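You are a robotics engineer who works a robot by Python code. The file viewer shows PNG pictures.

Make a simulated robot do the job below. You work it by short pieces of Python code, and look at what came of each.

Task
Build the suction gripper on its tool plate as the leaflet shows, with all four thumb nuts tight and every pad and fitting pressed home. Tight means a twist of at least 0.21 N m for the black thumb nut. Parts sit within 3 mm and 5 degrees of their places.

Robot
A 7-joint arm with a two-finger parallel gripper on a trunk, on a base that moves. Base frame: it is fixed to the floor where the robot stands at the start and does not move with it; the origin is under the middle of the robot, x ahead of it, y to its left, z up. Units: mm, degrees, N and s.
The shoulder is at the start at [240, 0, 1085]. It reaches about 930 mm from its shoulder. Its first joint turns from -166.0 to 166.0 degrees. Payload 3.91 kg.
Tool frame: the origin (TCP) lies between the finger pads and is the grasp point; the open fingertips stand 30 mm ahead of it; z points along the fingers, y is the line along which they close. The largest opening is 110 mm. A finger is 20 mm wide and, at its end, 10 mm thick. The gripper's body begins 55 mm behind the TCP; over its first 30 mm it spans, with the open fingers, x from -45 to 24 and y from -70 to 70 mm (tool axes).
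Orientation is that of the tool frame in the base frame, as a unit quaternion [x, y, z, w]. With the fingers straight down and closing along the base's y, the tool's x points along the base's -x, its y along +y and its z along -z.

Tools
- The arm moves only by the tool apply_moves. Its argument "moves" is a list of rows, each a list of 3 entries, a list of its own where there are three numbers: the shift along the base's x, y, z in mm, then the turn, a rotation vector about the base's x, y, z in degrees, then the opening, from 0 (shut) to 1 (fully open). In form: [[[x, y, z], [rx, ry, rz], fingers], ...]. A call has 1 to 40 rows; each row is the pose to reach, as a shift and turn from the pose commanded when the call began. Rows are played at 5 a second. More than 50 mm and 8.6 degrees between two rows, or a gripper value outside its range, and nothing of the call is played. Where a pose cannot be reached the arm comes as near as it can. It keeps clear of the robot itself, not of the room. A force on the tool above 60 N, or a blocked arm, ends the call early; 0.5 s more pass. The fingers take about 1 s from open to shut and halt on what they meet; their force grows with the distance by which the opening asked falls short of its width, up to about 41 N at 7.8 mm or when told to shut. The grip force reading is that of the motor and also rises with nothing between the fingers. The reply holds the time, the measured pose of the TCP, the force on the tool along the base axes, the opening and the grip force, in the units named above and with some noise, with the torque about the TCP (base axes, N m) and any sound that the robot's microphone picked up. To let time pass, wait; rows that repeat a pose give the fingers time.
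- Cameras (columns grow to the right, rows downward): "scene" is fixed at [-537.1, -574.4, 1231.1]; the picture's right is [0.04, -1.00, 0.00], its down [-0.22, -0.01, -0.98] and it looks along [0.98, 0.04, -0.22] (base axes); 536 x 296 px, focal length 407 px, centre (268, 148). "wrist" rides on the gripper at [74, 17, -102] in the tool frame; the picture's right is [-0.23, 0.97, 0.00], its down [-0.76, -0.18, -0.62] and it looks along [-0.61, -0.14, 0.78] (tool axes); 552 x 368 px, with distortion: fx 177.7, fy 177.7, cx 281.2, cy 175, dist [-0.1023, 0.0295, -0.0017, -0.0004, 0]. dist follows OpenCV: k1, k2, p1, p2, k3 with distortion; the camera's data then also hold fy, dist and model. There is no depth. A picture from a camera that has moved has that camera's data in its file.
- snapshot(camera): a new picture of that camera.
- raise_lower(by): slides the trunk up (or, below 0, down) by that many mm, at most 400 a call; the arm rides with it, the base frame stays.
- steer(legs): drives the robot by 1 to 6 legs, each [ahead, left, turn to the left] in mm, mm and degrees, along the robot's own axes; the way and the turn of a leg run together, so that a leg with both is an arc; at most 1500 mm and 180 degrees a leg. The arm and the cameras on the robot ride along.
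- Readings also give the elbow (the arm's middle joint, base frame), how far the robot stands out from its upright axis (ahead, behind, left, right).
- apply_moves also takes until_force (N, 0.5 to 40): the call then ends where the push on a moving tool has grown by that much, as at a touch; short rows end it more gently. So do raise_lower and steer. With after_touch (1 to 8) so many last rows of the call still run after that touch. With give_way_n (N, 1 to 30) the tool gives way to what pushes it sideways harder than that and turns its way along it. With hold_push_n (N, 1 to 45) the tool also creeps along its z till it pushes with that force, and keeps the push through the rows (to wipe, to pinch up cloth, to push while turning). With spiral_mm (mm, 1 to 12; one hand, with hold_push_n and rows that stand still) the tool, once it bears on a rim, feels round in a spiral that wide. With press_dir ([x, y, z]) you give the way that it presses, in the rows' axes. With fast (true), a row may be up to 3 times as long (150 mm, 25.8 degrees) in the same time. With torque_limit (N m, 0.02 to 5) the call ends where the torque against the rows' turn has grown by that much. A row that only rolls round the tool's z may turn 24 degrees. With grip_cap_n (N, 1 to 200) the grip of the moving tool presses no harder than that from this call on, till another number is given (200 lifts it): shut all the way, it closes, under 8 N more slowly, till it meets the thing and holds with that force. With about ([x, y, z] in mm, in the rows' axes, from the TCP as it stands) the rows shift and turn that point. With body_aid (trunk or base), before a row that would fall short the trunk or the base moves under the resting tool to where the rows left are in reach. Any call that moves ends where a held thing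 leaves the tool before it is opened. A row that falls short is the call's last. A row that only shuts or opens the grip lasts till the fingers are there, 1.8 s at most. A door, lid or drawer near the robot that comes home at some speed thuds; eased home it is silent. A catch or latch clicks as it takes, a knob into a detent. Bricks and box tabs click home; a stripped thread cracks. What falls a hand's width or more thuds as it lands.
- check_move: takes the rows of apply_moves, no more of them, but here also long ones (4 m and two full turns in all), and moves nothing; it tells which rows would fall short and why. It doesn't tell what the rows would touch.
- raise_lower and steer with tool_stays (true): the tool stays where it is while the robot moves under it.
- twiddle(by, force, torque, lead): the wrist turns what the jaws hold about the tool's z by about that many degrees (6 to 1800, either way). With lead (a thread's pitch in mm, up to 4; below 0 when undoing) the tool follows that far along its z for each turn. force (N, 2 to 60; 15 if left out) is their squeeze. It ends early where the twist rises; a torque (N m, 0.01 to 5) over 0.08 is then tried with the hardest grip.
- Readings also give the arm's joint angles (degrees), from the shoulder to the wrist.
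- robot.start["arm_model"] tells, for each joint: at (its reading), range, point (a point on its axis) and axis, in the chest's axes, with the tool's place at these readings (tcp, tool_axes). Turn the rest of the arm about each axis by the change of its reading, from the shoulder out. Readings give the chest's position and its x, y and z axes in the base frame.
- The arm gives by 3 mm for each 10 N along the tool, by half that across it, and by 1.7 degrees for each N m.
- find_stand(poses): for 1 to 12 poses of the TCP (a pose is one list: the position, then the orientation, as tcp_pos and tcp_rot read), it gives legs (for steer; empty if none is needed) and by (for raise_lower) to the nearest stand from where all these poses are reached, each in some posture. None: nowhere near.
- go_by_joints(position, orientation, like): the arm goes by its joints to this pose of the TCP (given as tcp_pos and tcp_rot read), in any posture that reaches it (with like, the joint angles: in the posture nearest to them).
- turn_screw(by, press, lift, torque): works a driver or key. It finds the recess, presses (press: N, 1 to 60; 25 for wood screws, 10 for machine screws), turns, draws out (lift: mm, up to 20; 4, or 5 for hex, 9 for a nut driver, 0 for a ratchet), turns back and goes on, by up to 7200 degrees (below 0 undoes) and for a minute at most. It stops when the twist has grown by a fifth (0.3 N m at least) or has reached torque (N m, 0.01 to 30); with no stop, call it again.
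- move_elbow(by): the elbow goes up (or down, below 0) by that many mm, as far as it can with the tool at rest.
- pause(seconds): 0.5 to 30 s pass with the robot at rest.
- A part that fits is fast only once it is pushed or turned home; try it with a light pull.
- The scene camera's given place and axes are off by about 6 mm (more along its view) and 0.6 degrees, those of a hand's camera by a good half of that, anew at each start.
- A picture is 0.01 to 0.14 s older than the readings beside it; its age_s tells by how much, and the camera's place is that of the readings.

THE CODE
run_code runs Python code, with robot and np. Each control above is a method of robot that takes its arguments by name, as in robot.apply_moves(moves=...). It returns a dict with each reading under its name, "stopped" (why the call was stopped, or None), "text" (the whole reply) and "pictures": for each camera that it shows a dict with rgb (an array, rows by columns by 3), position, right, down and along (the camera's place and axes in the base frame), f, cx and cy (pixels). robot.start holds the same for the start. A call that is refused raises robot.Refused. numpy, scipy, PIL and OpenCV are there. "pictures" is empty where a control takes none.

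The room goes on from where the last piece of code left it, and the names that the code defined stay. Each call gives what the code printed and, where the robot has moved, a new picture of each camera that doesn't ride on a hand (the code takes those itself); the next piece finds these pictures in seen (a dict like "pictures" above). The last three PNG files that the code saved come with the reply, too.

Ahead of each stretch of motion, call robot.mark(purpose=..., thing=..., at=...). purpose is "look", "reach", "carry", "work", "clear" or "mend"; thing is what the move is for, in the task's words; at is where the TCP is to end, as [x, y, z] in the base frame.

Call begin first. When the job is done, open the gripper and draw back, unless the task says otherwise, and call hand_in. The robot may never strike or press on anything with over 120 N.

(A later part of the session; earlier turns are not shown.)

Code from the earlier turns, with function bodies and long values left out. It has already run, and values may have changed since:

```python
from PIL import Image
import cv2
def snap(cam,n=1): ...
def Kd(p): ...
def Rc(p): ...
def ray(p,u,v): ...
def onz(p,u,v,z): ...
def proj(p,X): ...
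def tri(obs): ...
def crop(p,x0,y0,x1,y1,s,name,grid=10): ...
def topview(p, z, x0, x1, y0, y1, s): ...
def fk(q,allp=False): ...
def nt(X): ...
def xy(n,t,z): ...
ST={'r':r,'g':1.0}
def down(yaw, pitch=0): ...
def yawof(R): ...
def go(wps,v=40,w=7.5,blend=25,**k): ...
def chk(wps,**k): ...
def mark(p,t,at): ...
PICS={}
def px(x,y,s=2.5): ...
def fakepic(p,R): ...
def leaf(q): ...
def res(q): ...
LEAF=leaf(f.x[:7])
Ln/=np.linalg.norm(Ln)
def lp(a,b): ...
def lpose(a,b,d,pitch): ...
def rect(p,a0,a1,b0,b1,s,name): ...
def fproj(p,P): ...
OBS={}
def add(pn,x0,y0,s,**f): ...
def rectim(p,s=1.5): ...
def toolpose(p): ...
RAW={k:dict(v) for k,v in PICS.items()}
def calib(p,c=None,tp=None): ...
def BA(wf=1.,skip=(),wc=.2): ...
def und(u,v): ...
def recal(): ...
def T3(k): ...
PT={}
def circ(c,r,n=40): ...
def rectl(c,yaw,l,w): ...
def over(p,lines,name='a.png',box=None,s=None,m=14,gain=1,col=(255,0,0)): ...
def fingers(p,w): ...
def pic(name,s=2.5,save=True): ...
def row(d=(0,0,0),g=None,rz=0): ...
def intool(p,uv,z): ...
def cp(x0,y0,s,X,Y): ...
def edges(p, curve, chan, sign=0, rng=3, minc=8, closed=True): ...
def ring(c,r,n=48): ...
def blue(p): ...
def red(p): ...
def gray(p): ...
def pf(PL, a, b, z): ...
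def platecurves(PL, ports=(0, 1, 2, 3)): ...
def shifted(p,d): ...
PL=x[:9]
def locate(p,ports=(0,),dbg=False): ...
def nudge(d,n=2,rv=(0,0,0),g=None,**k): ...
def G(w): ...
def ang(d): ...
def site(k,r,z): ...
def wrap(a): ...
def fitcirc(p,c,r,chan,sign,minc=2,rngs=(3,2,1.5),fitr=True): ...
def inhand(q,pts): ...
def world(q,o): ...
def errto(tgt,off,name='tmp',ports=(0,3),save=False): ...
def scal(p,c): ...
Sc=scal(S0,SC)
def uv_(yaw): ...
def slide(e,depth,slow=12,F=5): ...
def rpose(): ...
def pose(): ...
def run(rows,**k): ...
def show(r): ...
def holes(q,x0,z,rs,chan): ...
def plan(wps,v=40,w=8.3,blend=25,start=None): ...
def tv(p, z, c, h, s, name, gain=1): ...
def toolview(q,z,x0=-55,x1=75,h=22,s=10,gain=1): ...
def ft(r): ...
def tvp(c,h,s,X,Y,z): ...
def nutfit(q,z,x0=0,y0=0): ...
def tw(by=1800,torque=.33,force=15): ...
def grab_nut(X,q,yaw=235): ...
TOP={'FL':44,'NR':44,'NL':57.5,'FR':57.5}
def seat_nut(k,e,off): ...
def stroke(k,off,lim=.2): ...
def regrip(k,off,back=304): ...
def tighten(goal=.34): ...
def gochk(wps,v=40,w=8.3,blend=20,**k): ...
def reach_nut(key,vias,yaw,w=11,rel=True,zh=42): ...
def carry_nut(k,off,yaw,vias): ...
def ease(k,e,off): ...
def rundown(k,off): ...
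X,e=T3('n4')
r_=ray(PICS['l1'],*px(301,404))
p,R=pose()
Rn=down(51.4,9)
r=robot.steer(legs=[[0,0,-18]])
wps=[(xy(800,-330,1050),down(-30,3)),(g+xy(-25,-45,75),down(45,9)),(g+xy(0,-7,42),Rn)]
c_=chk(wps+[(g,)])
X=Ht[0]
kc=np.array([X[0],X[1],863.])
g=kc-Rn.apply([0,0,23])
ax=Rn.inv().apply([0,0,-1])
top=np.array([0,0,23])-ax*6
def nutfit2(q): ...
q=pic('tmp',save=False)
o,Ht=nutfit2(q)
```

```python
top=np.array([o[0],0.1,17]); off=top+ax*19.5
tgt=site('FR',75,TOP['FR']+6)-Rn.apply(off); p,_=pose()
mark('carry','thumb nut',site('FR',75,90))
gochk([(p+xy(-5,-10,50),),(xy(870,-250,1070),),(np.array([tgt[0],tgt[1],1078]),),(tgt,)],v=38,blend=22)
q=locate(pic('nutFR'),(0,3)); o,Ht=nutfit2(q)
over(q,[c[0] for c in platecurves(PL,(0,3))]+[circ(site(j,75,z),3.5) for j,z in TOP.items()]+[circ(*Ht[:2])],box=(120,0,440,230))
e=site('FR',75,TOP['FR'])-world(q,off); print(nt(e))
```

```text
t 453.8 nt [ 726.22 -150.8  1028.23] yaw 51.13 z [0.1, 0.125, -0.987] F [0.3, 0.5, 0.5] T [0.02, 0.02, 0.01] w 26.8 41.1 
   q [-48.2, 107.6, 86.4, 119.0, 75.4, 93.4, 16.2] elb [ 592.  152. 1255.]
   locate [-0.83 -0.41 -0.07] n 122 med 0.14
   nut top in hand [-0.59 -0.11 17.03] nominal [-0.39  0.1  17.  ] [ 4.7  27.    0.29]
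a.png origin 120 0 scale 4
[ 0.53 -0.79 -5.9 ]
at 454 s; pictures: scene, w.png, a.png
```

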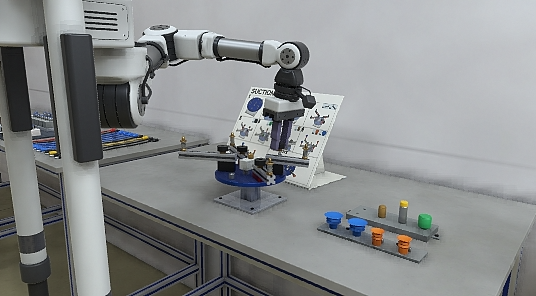

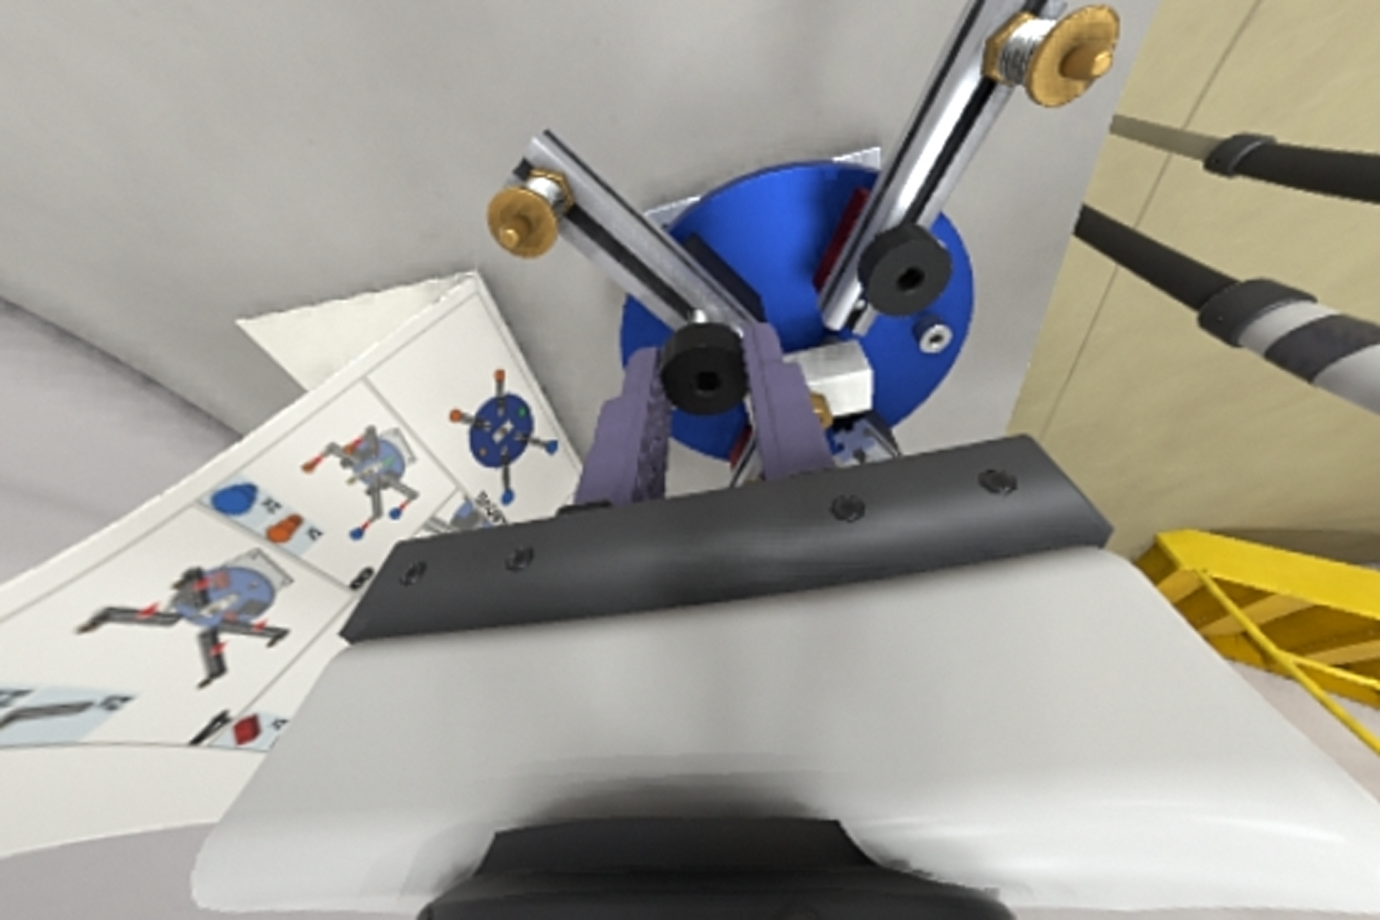

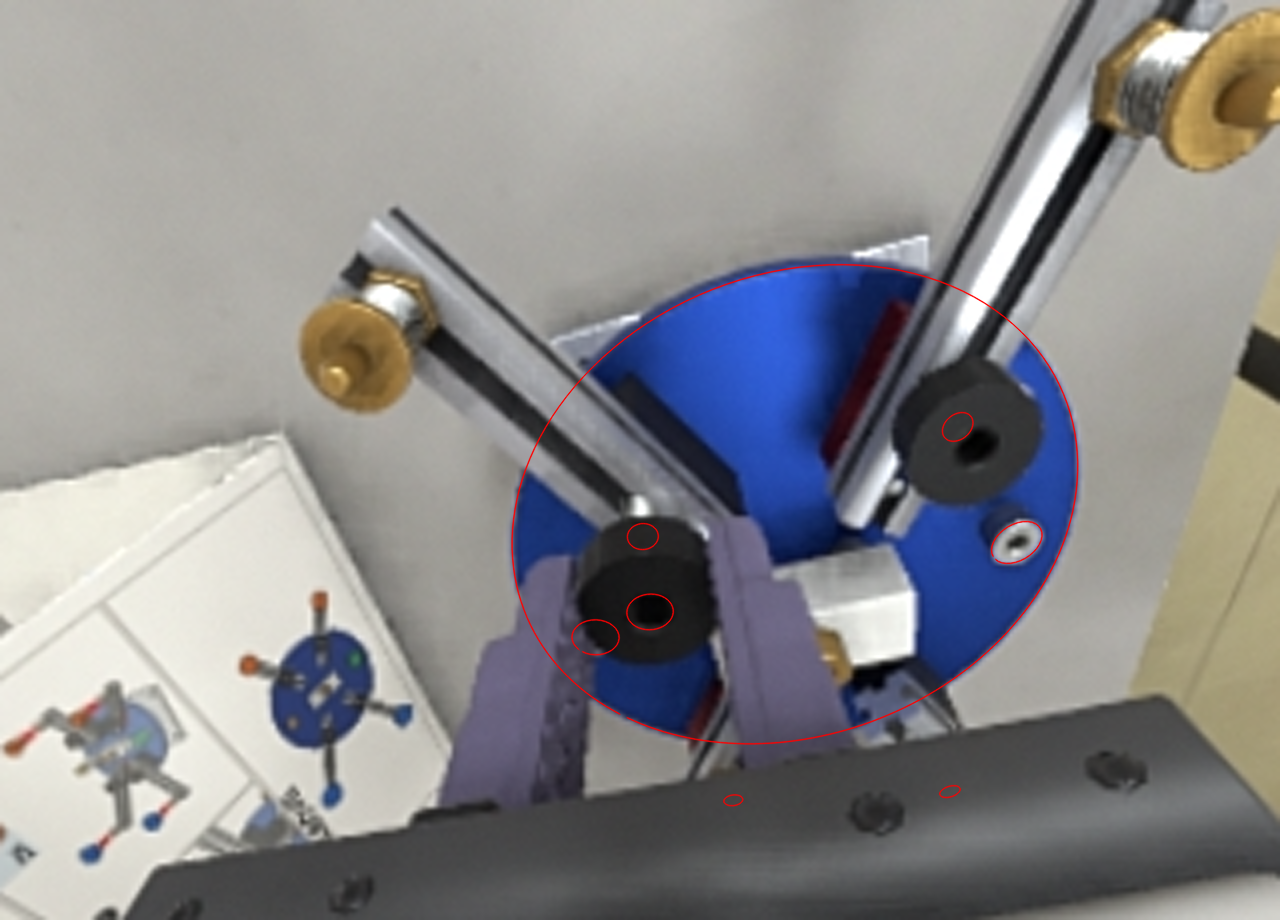

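```python
e=seat_nut('FR',e*[.8,.8,1],off)
if e[2]<2.5:
    r=run([row() for i in range(3)],hold_push_n=4,spiral_mm=1.5,press_dir=[0,0,-1]); ft(r)
    e,q=errto(site('FR',75,TOP['FR']),off)
q=pic('tmp',save=False); o,Ht=nutfit2(q); over(q,[circ(Ht[0],14.5),circ(*Ht[:2]),circ(Ht[0]-[0,0,12],14.5)],'a.png',gain=2)
```

```text
t 455.8 nt [ 727.92 -151.92 1017.92] yaw 51.22 z [0.1, 0.125, -0.987] F [0.1, 0.0, 0.9] T [0.02, 0.01, 0.03] w 26.8 40.7 
   q [-47.8, 106.9, 87.6, 119.3, 76.5, 92.7, 15.8] elb [ 598.  151. 1248.]
   > stopped in row 8: the force on the tool changed by as much as was asked; the commanded pose now lies on the row's line, as far along as the tool got
   locate [-2.2   0.06  0.19] n 127 med 0.10
   err [ 0.19 -0.13  4.16]
   nut top in hand [-0.63  0.09 17.04] nominal [-0.39  0.1  17.  ] [ 4.7  31.    0.68]
a.png origin 250 114 scale 14
at 456 s; pictures: scene, a.png
```

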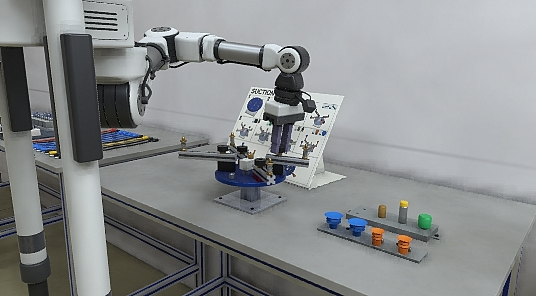

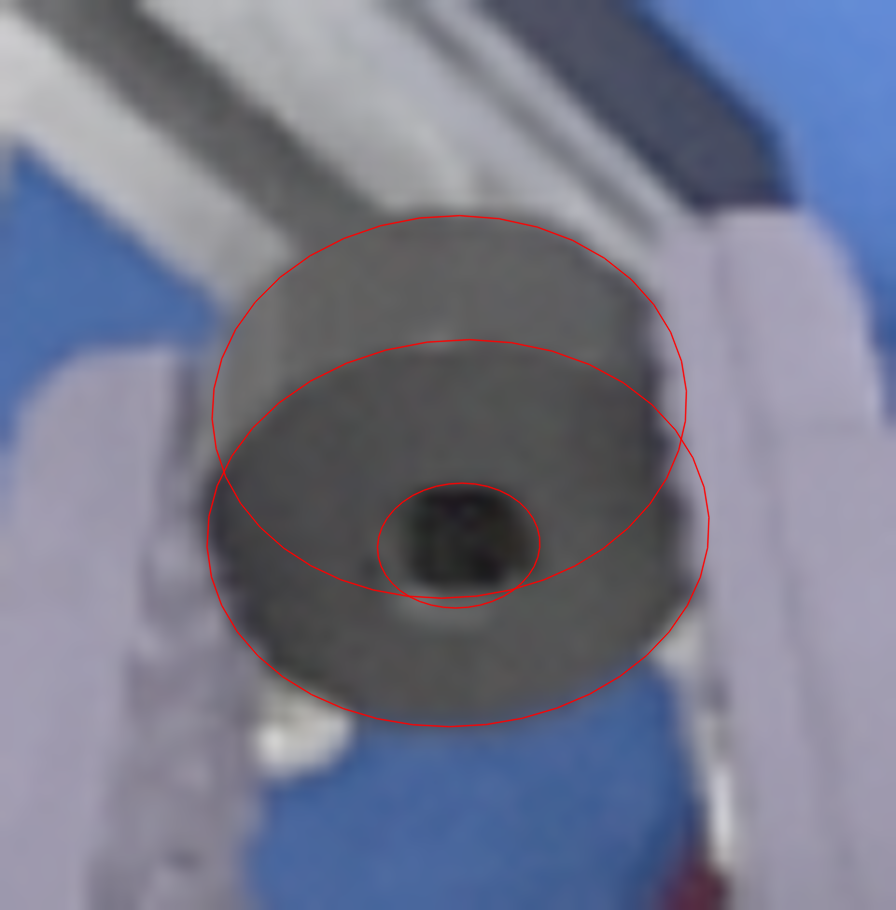

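```python
ab=ST['Rc'].apply(off)
rows=[row(rz=-a) for a in list(np.arange(5,118,8.3))+[116]]
r=run(rows,hold_push_n=2.5,press_dir=[0,0,-1],about=[float(x) for x in ab],torque_limit=.2)
e,q=errto(site('FR',75,TOP['FR']),off)
zb=world(q,off)[2]; off=np.array([-.1,-.15,36.3]); R=down(225)
tgt=np.append(site('FR',75,0)[:2],zb)-R.apply(off); y=yawof(ST['Rc'])
run([row(g=G(44))])
rows=plan([(tgt,down(y+60)),(tgt,down(y+170)),(tgt,R)],w=14,blend=0,start=(q['tcp'],ST['Rc']))
print(robot.check_move(moves=rows)['text'])
run(rows+[rows[-1]],fast=True)
e,q=errto(site('FR',75,TOP['FR']),off,'tmp',save=True); o,Ht=nutfit(q,16.8)
```

```text
t 459.2 nt [ 723.55 -146.14 1017.8 ] yaw -64.65 z [0.069, -0.144, -0.987] F [0.1, -0.4, 2.8] T [0.02, -0.09, -0.01] w 26.8 41.7 
   q [-57.3, 97.1, 80.6, 127.4, 85.5, 86.9, 131.8] elb [ 564.  204. 1194.]
   locate [-0.49 -1.45 -0.09] n 98 med 0.09
   err [-0.14  0.05  4.55]
t 460.0 nt [ 722.8  -147.45 1016.88] yaw -64.85 z [0.068, -0.144, -0.987] F [-0.2, -0.4, -1.1] T [-0.02, -0.01, -0.01] w 43.9 0.1 
   q [-57.3, 97.0, 80.7, 127.5, 85.6, 86.9, 131.8] elb [ 564.  202. 1191.]
   > mean force: [0.28, -0.25, 1.78]
every row is in reach
t 465.0 nt [ 726.32 -148.8  1017.39] yaw -134.61 z [0.002, 0.002, -1.0] F [0.9, -1.2, 0.4] T [-0.01, -0.02, -0.03] w 43.9 0.1 
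   q [-53.6, 108.3, 87.7, 120.9, 73.1, 82.7, -153.9] elb [ 570.  175. 1259.]
   locate [-0.25 -0.59  0.73] n 142 med 0.11
   err [-0.13  0.55  4.22]
   nut in hand [ 0.07 -0.08 16.8 ] [ 4.95 31.    0.15]
at 465 s; pictures: scene, w.png
```

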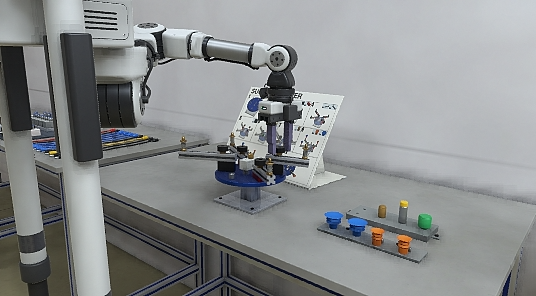

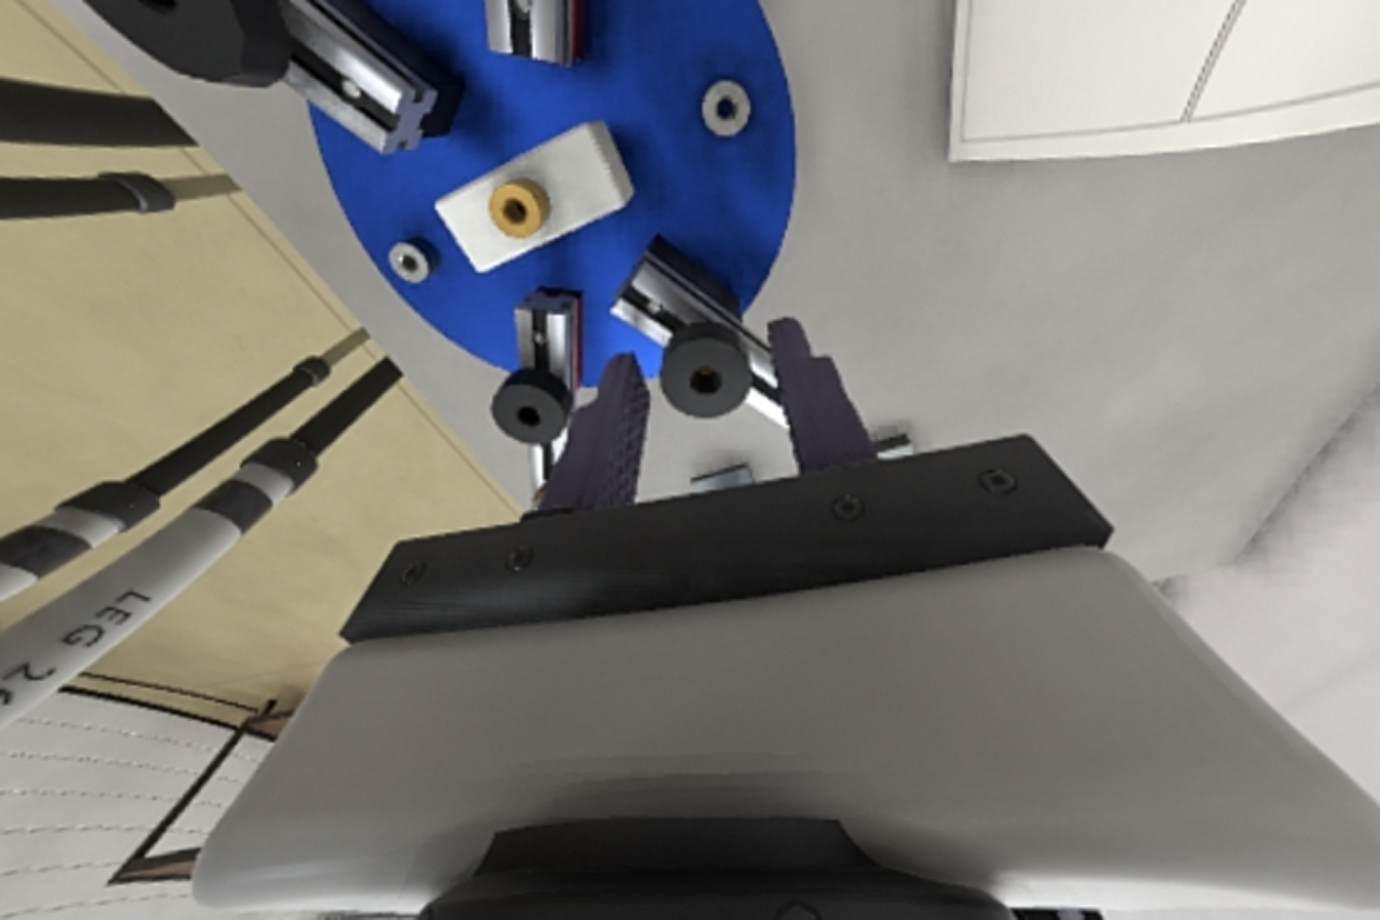

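```python
run([row(g=0)])
print(rundown('FR',off)); q=pic('fr')
```

```text
t 466.0 nt [ 726.31 -148.56 1017.41] yaw -134.52 z [0.002, 0.002, -1.0] F [-0.3, 0.1, -0.4] T [0.03, -0.01, 0.0] w 28.9 41.2 
   q [-53.6, 108.4, 87.7, 120.9, 73.1, 82.7, -154.0] elb [ 570.  175. 1259.]
   > mean force: [-0.11, 0.28, 0.05]
t 469.6 nt [ 725.97 -148.79 1016.53] yaw -78.68 z [-0.0, 0.002, -1.0] F [-0.6, 0.3, 2.3] T [0.0, 0.03, 0.04] w 28.9 41.4 
   q [-51.2, 89.9, 77.6, 120.9, 83.7, 100.8, 146.5] elb [ 592.  179. 1153.]
   locate [-0.05 -0.21  0.35] n 108 med 0.09
   err [-0.04  0.3   5.46]
   turned 300.5
t 473.7 nt [ 726.61 -149.16 1016.  ] yaw -134.47 z [-0.002, 0.003, -1.0] F [0.1, -0.5, -0.6] T [0.02, -0.01, 0.0] w 39.8 0.0 
   q [-53.7, 109.4, 88.5, 120.9, 72.3, 81.4, -153.5] elb [ 571.  172. 1263.]
   locate [-0.54  0.32  0.48] n 142 med 0.11
   err [-0.    0.06  6.06]
t 474.5 nt [ 726.51 -149.23 1016.02] yaw -134.44 z [-0.002, 0.003, -1.0] F [0.2, 0.7, 0.2] T [-0.02, 0.01, 0.04] w 28.1 41.2 
   q [-53.7, 109.4, 88.5, 120.8, 72.2, 81.4, -153.5] elb [ 571.  172. 1263.]
   > mean force: [0.05, 0.19, 0.1]
t 478.1 nt [ 727.12 -148.8  1014.37] yaw -78.78 z [-0.002, -0.001, -1.0] F [-0.8, 0.3, 2.0] T [0.08, 0.0, 0.06] w 28.1 40.6 
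   q [-51.5, 90.2, 77.9, 121.0, 83.5, 100.1, 146.7] elb [ 591.  184. 1156.]
   locate [-1.69 -0.09  1.11] n 106 med 0.12
   err [0.43 0.32 6.85]
   turned 300.2
t 482.2 nt [ 726.73 -148.75 1014.2 ] yaw -134.59 z [-0.0, 0.001, -1.0] F [-0.4, -0.2, -0.9] T [0.02, 0.0, 0.02] w 40.2 0.1 
   q [-53.7, 110.4, 89.2, 121.0, 71.8, 80.3, -153.2] elb [ 567.  174. 1270.]
   locate [-0.39  0.05  0.77] n 142 med 0.12
   err [-0.35 -0.06  7.57]
t 483.1 nt [ 726.73 -148.84 1014.3 ] yaw -134.55 z [-0.0, 0.001, -1.0] F [-0.6, -0.6, -1.0] T [-0.04, -0.04, 0.02] w 26.7 40.6 
   q [-53.7, 110.5, 89.2, 121.0, 71.8, 80.3, -153.2] elb [ 567.  174. 1270.]
   > mean force: [0.22, -0.1, 0.08]
t 486.8 nt [ 725.65 -147.7  1014.02] yaw -79.05 z [0.001, -0.0, -1.0] F [-1.4, -0.4, 3.3] T [-0.02, 0.02, 0.04] w 26.7 41.0 
   q [-51.5, 90.5, 78.3, 121.0, 83.4, 99.7, 147.0] elb [ 591.  180. 1152.]
   locate [-0.06 -1.28 -0.2 ] n 106 med 0.11
   err [0.19 0.32 8.52]
   turned 300.2
t 490.7 nt [ 726.19 -148.6  1013.51] yaw -134.69 z [0.001, 0.003, -1.0] F [1.1, 1.2, -0.9] T [0.0, 0.0, -0.01] w 39.6 0.1 
   q [-53.8, 110.2, 89.2, 121.1, 72.1, 80.5, -153.2] elb [ 570.  173. 1270.]
   locate [-0.46  0.62  0.57] n 141 med 0.10
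   err [ 0.28 -0.88  8.46]
t 491.5 nt [ 726.31 -148.61 1012.64] yaw -134.73 z [0.0, 0.004, -1.0] F [1.0, 0.2, -0.1] T [-0.04, 0.0, 0.05] w 28.0 40.5 
   q [-53.5, 110.2, 89.3, 121.0, 72.2, 80.5, -153.3] elb [ 568.  174. 1270.]
t 495.2 nt [ 726.45 -147.73 1012.41] yaw -78.86 z [-0.002, 0.003, -1.0] F [0.1, -0.1, 2.5] T [0.0, 0.02, 0.03] w 28.0 40.7 
   q [-51.5, 90.6, 78.7, 121.0, 83.4, 99.4, 146.9] elb [ 590.  180. 1157.]
   locate [-0.42 -1.33 -0.64] n 107 med 0.12
   err [-0.09  0.4  10.56]
   turned 300.20000000000005
t 499.3 nt [ 727.27 -148.28 1010.32] yaw -134.79 z [-0.001, 0.001, -1.0] F [0.1, -0.4, -0.3] T [0.02, -0.01, 0.04] w 40.3 0.0 
   q [-53.6, 110.0, 89.6, 121.0, 72.3, 80.2, -153.0] elb [ 570.  175. 1270.]
   locate [-0.73  0.05  0.59] n 141 med 0.11
   err [-0.53 -0.51 11.63]
t 500.2 nt [ 726.15 -148.82 1011.22] yaw -134.73 z [-0.0, 0.0, -1.0] F [1.8, -1.6, -0.3] T [0.02, -0.03, 0.02] w 28.7 41.0 
   q [-53.6, 110.1, 89.6, 121.1, 72.3, 80.1, -153.3] elb [ 570.  176. 1266.]
t 503.3 nt [ 725.97 -148.14 1009.98] yaw 86.99 z [0.002, -0.001, -1.0] F [0.3, -0.5, 0.0] T [0.02, -0.04, -0.16] w 28.7 40.8 
   q [-52.9, 99.0, 83.5, 121.2, 79.0, 90.9, -17.9] elb [ 584.  183. 1205.]
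   > stopped in row 8: the torque grew by the amount asked; the commanded pose is now the measured one
   locate [-0.29 -0.57  0.35] n 81 med 0.16
   err [-0.   -0.3  12.01]
   turned 135.4
depth 12.009105547866284 stopped in row 8: the torque grew by the amount asked; the commanded pose is now the measured one
t 504.7 nt [ 726.03 -148.73 1009.75] yaw 57.87 z [0.003, -0.0, -1.0] F [-0.5, -0.1, -0.3] T [0.0, 0.05, 0.27] w 28.7 41.1 
   q [-52.7, 97.2, 82.5, 121.2, 80.0, 92.6, 11.0] elb [ 585.  182. 1194.]
t 505.8 nt [ 726.31 -147.87 1009.82] yaw 35.37 z [0.001, -0.001, -1.0] F [-0.3, -0.3, -0.1] T [0.02, 0.01, 0.29] w 28.7 41.1 
   q [-52.5, 96.0, 81.8, 121.2, 80.7, 93.8, 33.3] elb [ 583.  181. 1185.]
t 506.7 nt [ 726.22 -148.54 1010.69] yaw 18.04 z [-0.0, -0.0, -1.0] F [-0.3, 0.5, 0.2] T [0.01, -0.03, 0.41] w 28.7 41.0 
   q [-52.4, 95.1, 81.4, 121.2, 81.2, 94.7, 50.5] elb [ 586.  181. 1180.]
True
at 507 s; pictures: scene, w.png
```

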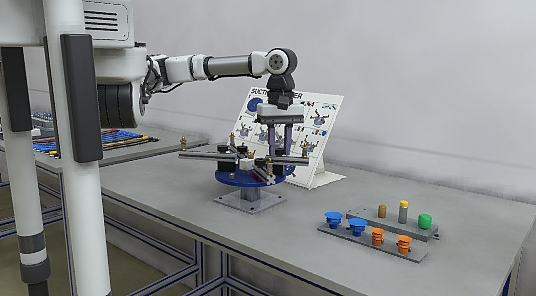

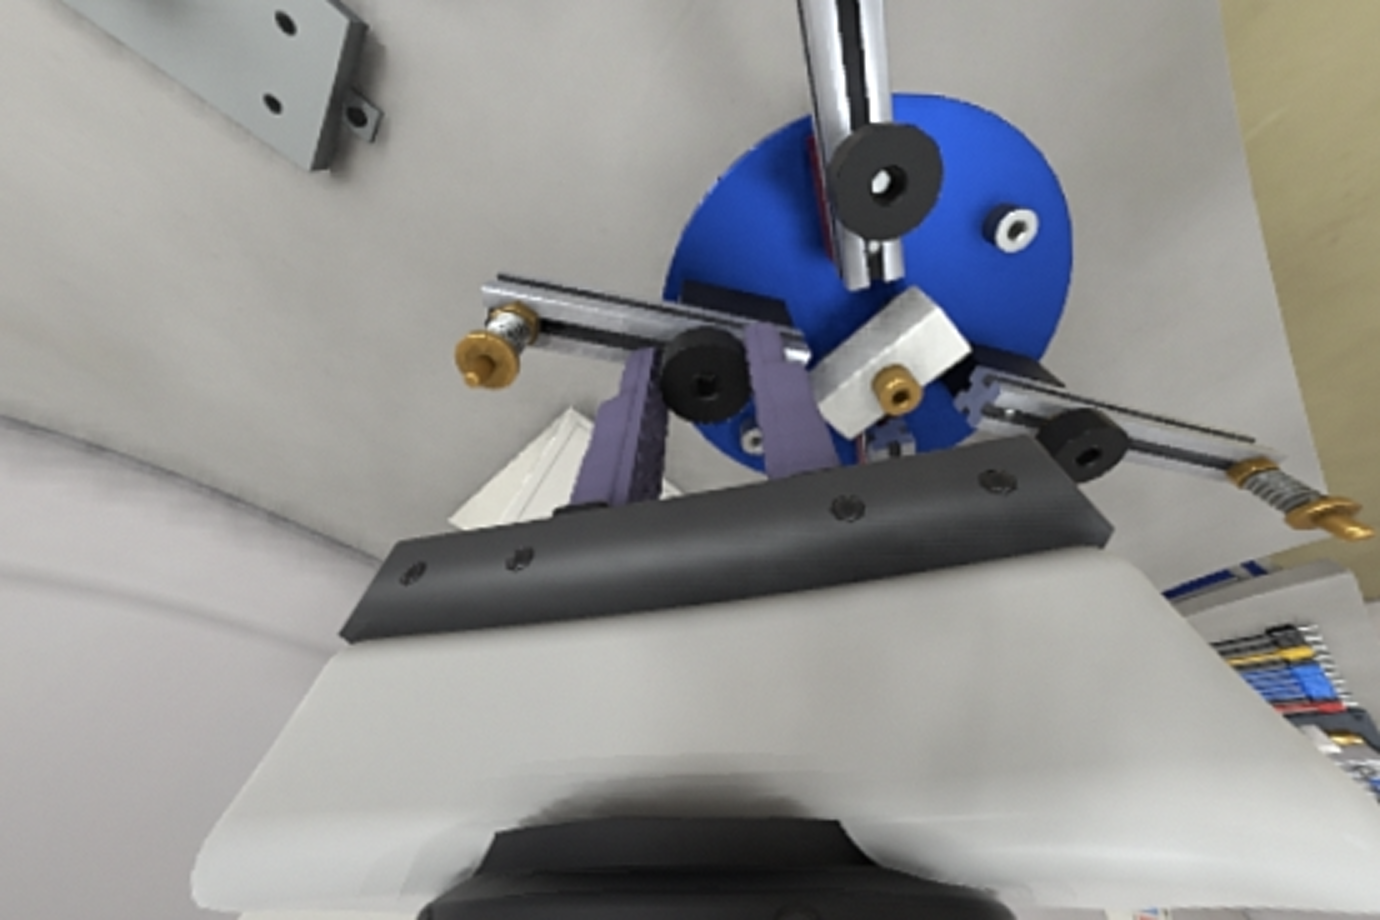

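```python
import inspect
print(list(PICS.keys()))
print(PT.keys())
print(ST['g'],pose())
```

```text
['o1', 'o2', 'l1', 'l2', 'l3', 'W0', 'o3', 'e1', 'e2', 'e3', 'e4', 'e5', 'e6', 'e7', 'e8', 'e9', 's1', 's1b', 's2', 's3', 's4', 's5', 's6', 's7', 'L1', 'L2', 's8', 's9', 's10', 'r1', 'r2', 'r3', 'r4', 'r5', 'r6', 'r7', 'r7b', 'r8', 'r9', 'r10', 'r11', 'r12', 'a1', 'a2', 'a3', 'a4', 'a5', 'a6', 'a7', 'a8', 'b1', 'b2', 'b3', 'b4', 'b5', 'b6', 'b7', 'b8', 'c1', 'c2', 'c3', 'c4', 'c5', 'd1', 'd2', 'd3', 'd4', 'd5', 'n1', 'n2', 'n3', 'n4', 'n5', 'n6', 'n7', 'n8', 'n2h', 'tmp', 'nutNL', 'n1h', 'nutNR', 'nr', 'n4h', 'nutFR', 'fr']
dict_keys(['portC1', 'portC2', 'portF', 'studNL', 'pinNL', 'studFL', 'pinFL', 'studNR', 'pinNR', 'pinFR', 'bscrew', 'studFR', 'or2', 'or1', 'bl2', 'bl1', 'rscrew', 'r2screw', 'ejport', 'yellow', 'brass', 'green', 'ejc1', 'ejc2', 'ejc3', 'ejc4', 'r1d', 'n1', 'n2', 'n3', 'n4'])
0.0 (array([ 474.88, -569.16, 1010.69]), Rotation.from_matrix(array([[-0.95, -0.3 ,  0.  ],
                            [-0.3 ,  0.95, -0.  ],
                            [ 0.  , -0.  , -1.  ]])))
at 507 s; pictures: none, as the robot has not moved
```

```python
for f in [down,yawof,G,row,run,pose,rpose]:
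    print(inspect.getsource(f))
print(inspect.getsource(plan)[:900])
for k in ['green','yellow','brass','bl1','bl2','or1','or2']: print(k,nt(PT[k]).round(1), list(OBS.get(k,{}).keys()))
for k,p in PICS.items():
    print(k, nt(p['tcp']).round(0), round(yawof(p['R'])+38.6) if 'R' in p else '', end=' | ')
```

```text
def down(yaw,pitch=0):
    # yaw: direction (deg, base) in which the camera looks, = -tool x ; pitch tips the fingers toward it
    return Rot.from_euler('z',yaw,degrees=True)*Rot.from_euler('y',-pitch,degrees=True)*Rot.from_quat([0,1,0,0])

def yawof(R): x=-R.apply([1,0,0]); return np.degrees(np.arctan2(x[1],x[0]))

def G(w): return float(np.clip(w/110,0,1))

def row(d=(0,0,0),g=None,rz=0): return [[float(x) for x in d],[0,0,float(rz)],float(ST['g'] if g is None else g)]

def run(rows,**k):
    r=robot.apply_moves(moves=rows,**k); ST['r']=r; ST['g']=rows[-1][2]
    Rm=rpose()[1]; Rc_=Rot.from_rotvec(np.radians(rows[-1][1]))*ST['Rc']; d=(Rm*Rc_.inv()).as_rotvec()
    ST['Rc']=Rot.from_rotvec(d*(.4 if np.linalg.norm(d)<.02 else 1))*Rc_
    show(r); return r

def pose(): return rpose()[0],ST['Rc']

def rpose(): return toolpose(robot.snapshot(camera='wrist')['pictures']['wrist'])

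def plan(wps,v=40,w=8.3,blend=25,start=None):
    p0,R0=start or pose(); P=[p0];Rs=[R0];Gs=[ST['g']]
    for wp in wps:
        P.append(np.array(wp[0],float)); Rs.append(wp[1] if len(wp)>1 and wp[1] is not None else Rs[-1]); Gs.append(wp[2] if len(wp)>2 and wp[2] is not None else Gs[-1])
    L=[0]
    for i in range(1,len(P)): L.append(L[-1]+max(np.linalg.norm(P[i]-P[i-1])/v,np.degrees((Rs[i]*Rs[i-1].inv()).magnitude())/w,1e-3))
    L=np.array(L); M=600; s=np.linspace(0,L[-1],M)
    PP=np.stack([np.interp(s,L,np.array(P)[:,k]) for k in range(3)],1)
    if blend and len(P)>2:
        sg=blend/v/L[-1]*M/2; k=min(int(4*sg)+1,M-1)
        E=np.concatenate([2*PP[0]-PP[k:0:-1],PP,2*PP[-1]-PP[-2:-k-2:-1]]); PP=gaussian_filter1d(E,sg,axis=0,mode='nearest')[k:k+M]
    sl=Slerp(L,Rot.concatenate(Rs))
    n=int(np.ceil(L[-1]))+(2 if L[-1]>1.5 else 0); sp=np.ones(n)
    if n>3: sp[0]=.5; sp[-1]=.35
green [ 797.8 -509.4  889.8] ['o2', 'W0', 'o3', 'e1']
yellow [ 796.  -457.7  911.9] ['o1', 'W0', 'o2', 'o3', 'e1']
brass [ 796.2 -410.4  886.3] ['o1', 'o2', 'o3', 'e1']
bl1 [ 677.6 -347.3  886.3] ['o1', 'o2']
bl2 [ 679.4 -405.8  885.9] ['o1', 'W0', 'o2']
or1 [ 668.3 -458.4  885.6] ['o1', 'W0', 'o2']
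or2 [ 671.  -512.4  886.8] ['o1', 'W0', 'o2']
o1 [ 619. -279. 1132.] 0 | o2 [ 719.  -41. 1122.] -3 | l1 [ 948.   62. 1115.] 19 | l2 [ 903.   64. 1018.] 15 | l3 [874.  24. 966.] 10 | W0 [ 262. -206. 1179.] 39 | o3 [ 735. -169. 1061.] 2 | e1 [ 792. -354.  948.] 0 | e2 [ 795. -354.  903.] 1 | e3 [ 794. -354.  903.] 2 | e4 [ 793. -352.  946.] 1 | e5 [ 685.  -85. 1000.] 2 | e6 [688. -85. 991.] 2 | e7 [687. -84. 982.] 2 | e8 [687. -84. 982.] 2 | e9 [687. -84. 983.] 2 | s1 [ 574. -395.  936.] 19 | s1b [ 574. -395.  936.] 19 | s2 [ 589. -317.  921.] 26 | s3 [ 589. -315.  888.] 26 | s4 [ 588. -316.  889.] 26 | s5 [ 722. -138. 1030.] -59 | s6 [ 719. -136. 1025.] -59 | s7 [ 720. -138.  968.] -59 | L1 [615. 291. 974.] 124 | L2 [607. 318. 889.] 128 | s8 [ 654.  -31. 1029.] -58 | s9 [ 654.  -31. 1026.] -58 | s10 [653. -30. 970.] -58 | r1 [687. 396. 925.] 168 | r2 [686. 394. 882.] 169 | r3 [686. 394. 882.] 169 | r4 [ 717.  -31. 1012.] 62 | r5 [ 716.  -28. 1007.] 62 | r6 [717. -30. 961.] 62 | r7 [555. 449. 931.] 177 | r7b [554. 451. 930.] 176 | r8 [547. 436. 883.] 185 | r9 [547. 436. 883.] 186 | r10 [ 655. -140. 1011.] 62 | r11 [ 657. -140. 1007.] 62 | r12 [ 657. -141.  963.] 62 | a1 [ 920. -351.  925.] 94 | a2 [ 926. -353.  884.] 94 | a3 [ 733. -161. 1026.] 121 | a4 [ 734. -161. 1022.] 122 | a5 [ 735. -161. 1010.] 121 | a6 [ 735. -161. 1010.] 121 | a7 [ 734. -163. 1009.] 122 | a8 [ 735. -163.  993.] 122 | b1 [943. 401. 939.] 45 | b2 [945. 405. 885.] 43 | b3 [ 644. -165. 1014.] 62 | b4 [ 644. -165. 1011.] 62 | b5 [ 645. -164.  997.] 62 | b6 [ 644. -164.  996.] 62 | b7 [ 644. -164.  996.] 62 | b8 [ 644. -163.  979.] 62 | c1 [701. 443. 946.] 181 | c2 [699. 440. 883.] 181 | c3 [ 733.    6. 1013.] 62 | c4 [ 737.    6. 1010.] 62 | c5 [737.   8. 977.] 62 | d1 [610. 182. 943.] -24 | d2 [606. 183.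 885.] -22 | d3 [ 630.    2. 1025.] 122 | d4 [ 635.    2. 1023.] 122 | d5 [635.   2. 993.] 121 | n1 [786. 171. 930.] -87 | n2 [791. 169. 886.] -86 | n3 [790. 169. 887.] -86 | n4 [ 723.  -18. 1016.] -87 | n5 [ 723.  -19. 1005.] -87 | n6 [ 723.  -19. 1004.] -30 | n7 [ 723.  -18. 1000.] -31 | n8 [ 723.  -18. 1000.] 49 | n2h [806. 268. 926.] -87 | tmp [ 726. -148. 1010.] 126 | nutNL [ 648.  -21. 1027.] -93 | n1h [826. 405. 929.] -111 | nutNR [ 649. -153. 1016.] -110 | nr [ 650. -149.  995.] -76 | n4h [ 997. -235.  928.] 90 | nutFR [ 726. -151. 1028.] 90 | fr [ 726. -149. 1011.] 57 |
at 507 s; pictures: none, as the robot has not moved
```

```python
over(PICS['e1'],[[PT['green']],[PT['yellow']],[PT['brass']]],'a.png',m=70,gain=1.3)
over(PICS['o1'],[[PT['green']],[PT['yellow']],[PT['brass']],[PT['or2']],[PT['bl1']]],'b.png',m=30,gain=1.3)
Image.fromarray(cv2.resize(PICS['l2']['rgb'],None,fx=2.5,fy=2.5,interpolation=cv2.INTER_CUBIC)).save('c.png')
```

```text
a.png origin 85 74 scale 6
b.png origin 151 85 scale 8
at 507 s; pictures: a.png, b.png, c.png
```

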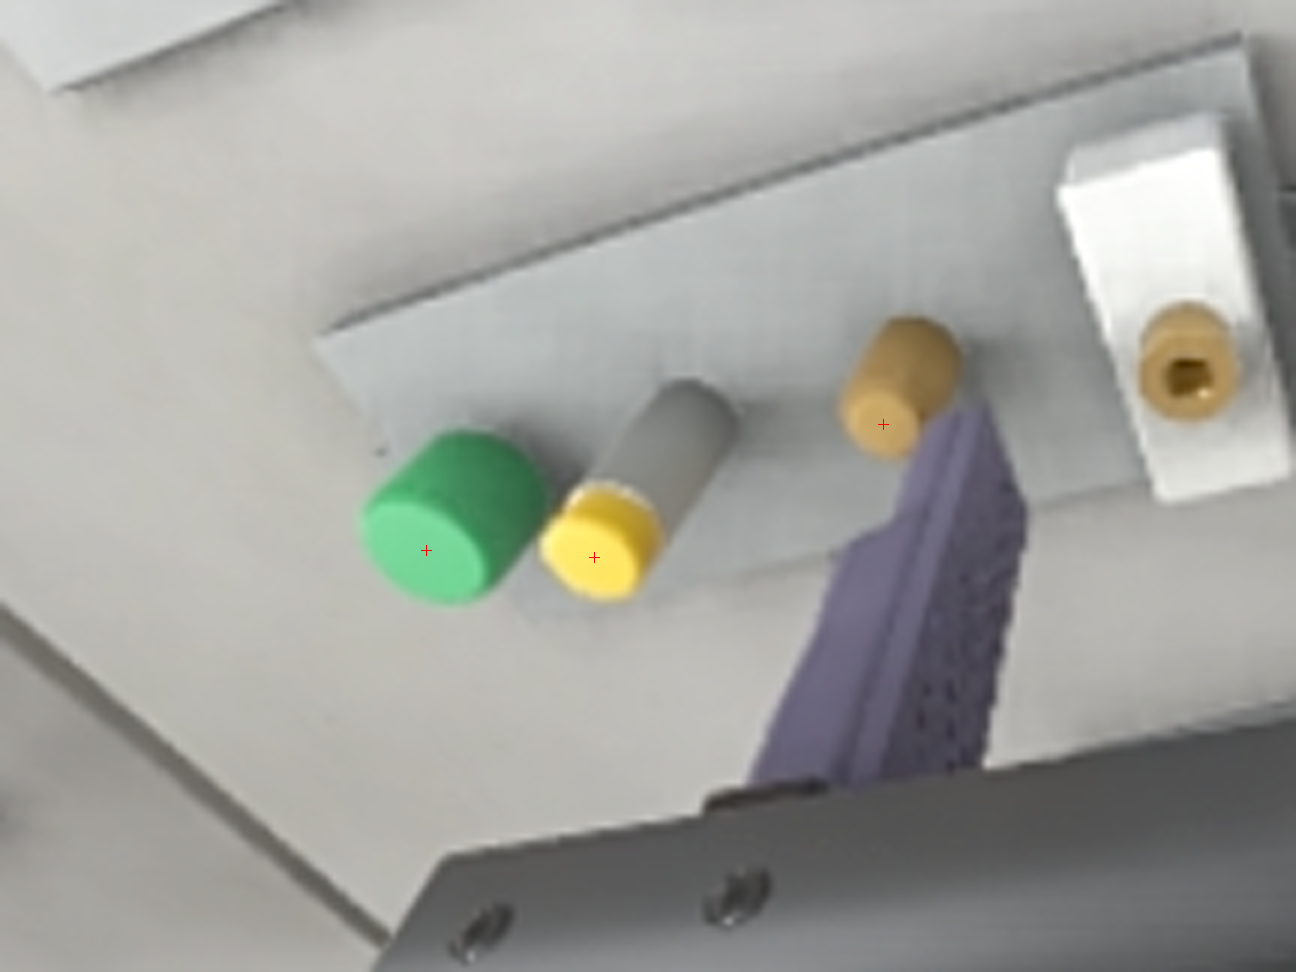

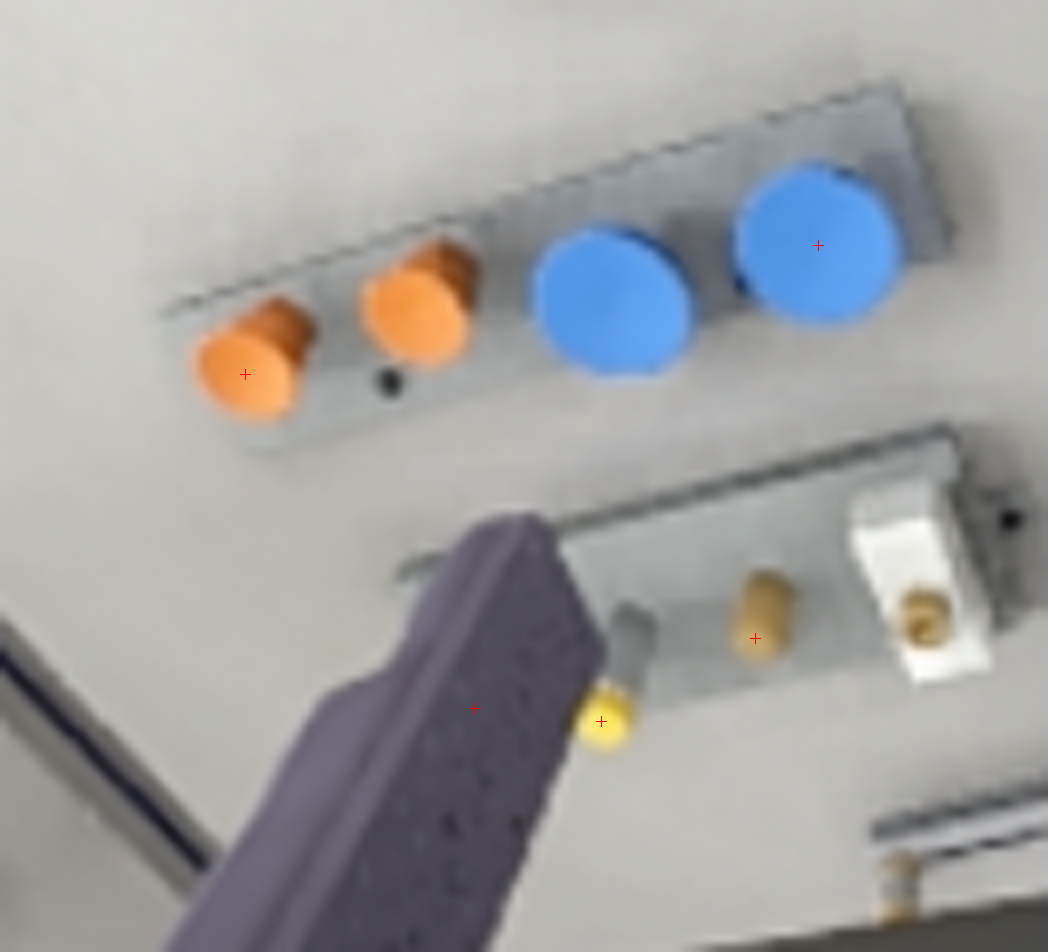

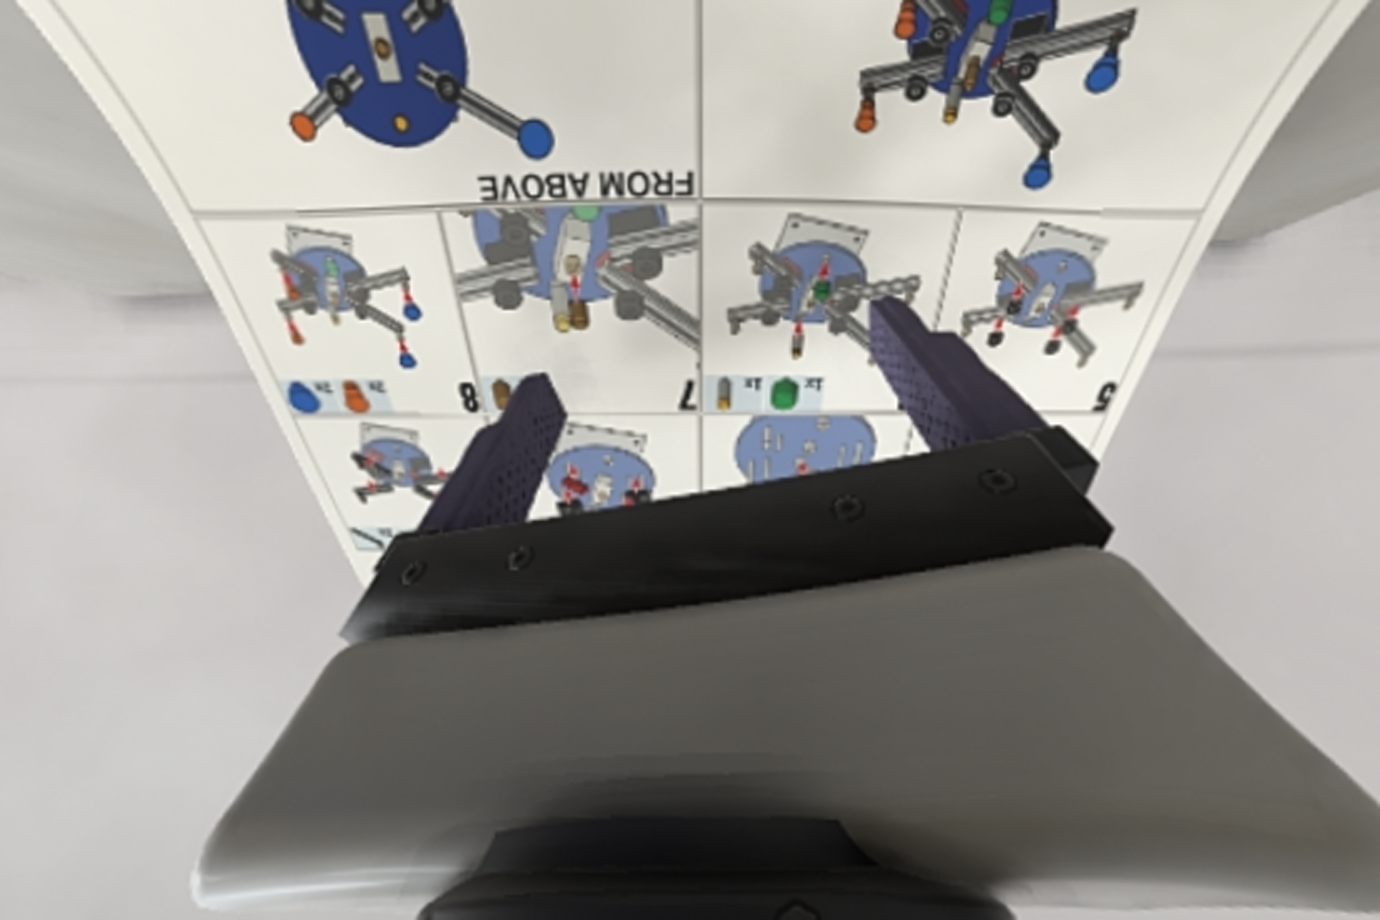

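```python
p0,_=pose()
mark('clear','thumb nut',p0+[0,0,60])
run([row(g=G(44))])
Rg=down(PL[2])
tg=PT['green']*[1,1,0]+[0,0,932]
mark('reach','green fitting',tg)
gochk([(p0+[0,0,25],None),(p0+[0,0,72],None),(xy(770,-300,1075),down(-5)),(xy(798,-509,985),Rg),(tg,Rg)],v=42,blend=20)
p=pic('g1')
```

```text
t 507.5 nt [ 725.86 -148.54 1009.85] yaw 17.46 z [-0.001, -0.001, -1.0] F [-0.7, 0.6, -0.7] T [-0.02, -0.01, 0.0] w 43.8 0.0 
   q [-52.4, 95.0, 81.3, 121.2, 81.3, 94.7, 51.1] elb [ 585.  184. 1180.]
   > mean force: [-0.04, -0.04, -0.22]
t 511.0 nt [ 798.8  -509.43  932.49] yaw -37.25 z [-0.002, -0.0, -1.0] F [0.6, 0.9, 0.0] T [-0.03, 0.03, -0.01] w 43.8 0.1 
   q [8.2, 91.4, 93.0, 63.5, 87.4, 87.8, 103.7] elb [ 671. -170. 1149.]
at 511 s; pictures: scene, w.png
```

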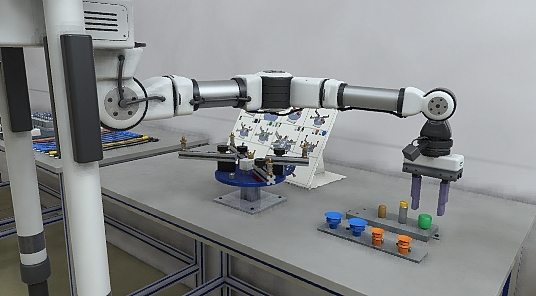

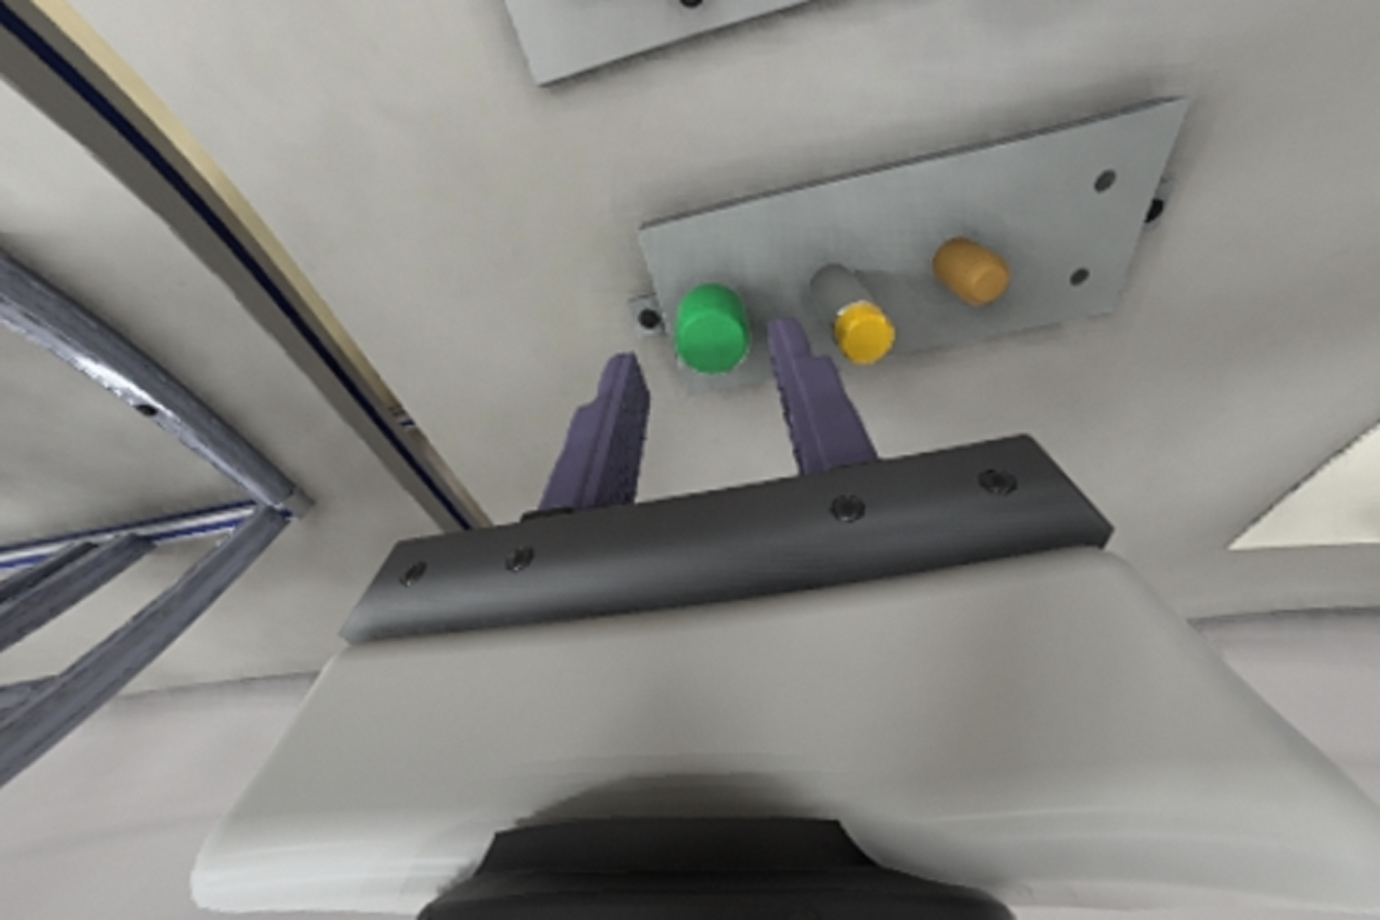

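```python
p=PICS['g1']
L=[]
for k,r,h in (('green',13,24),('yellow',8,46),('brass',6,21)):
    L+= [circ(PT[k],r),[PT[k]],circ(PT[k]-[0,0,h],r)]
over(p,L,'a.png',m=14,gain=1.2)
over(PICS['e1'],L,'b.png',m=14,gain=1.2)
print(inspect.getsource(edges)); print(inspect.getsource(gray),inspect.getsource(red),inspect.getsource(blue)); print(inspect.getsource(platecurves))
```

```text
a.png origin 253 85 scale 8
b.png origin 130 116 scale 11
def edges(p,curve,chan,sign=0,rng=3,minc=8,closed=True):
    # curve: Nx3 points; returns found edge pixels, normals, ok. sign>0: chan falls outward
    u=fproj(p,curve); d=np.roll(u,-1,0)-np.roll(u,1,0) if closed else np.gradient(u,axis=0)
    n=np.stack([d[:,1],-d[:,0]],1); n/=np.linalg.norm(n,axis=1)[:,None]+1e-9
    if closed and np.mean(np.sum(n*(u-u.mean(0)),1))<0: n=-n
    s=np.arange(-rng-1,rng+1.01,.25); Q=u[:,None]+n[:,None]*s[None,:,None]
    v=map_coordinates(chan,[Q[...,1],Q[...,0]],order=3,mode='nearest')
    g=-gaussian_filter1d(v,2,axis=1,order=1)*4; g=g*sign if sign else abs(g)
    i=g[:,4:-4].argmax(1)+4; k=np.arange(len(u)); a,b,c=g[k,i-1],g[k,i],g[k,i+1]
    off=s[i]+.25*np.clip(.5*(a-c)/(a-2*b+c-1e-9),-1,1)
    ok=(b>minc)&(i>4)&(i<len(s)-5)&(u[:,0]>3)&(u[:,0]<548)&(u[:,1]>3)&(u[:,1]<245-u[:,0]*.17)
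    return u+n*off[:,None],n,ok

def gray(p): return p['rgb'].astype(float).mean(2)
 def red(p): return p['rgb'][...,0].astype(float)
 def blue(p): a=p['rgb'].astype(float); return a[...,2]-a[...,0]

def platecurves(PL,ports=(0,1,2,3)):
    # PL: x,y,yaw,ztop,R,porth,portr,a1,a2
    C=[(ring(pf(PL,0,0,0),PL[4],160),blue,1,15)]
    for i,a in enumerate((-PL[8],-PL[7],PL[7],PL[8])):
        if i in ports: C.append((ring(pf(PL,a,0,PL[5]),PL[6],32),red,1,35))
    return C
at 511 s; pictures: a.png, b.png
```

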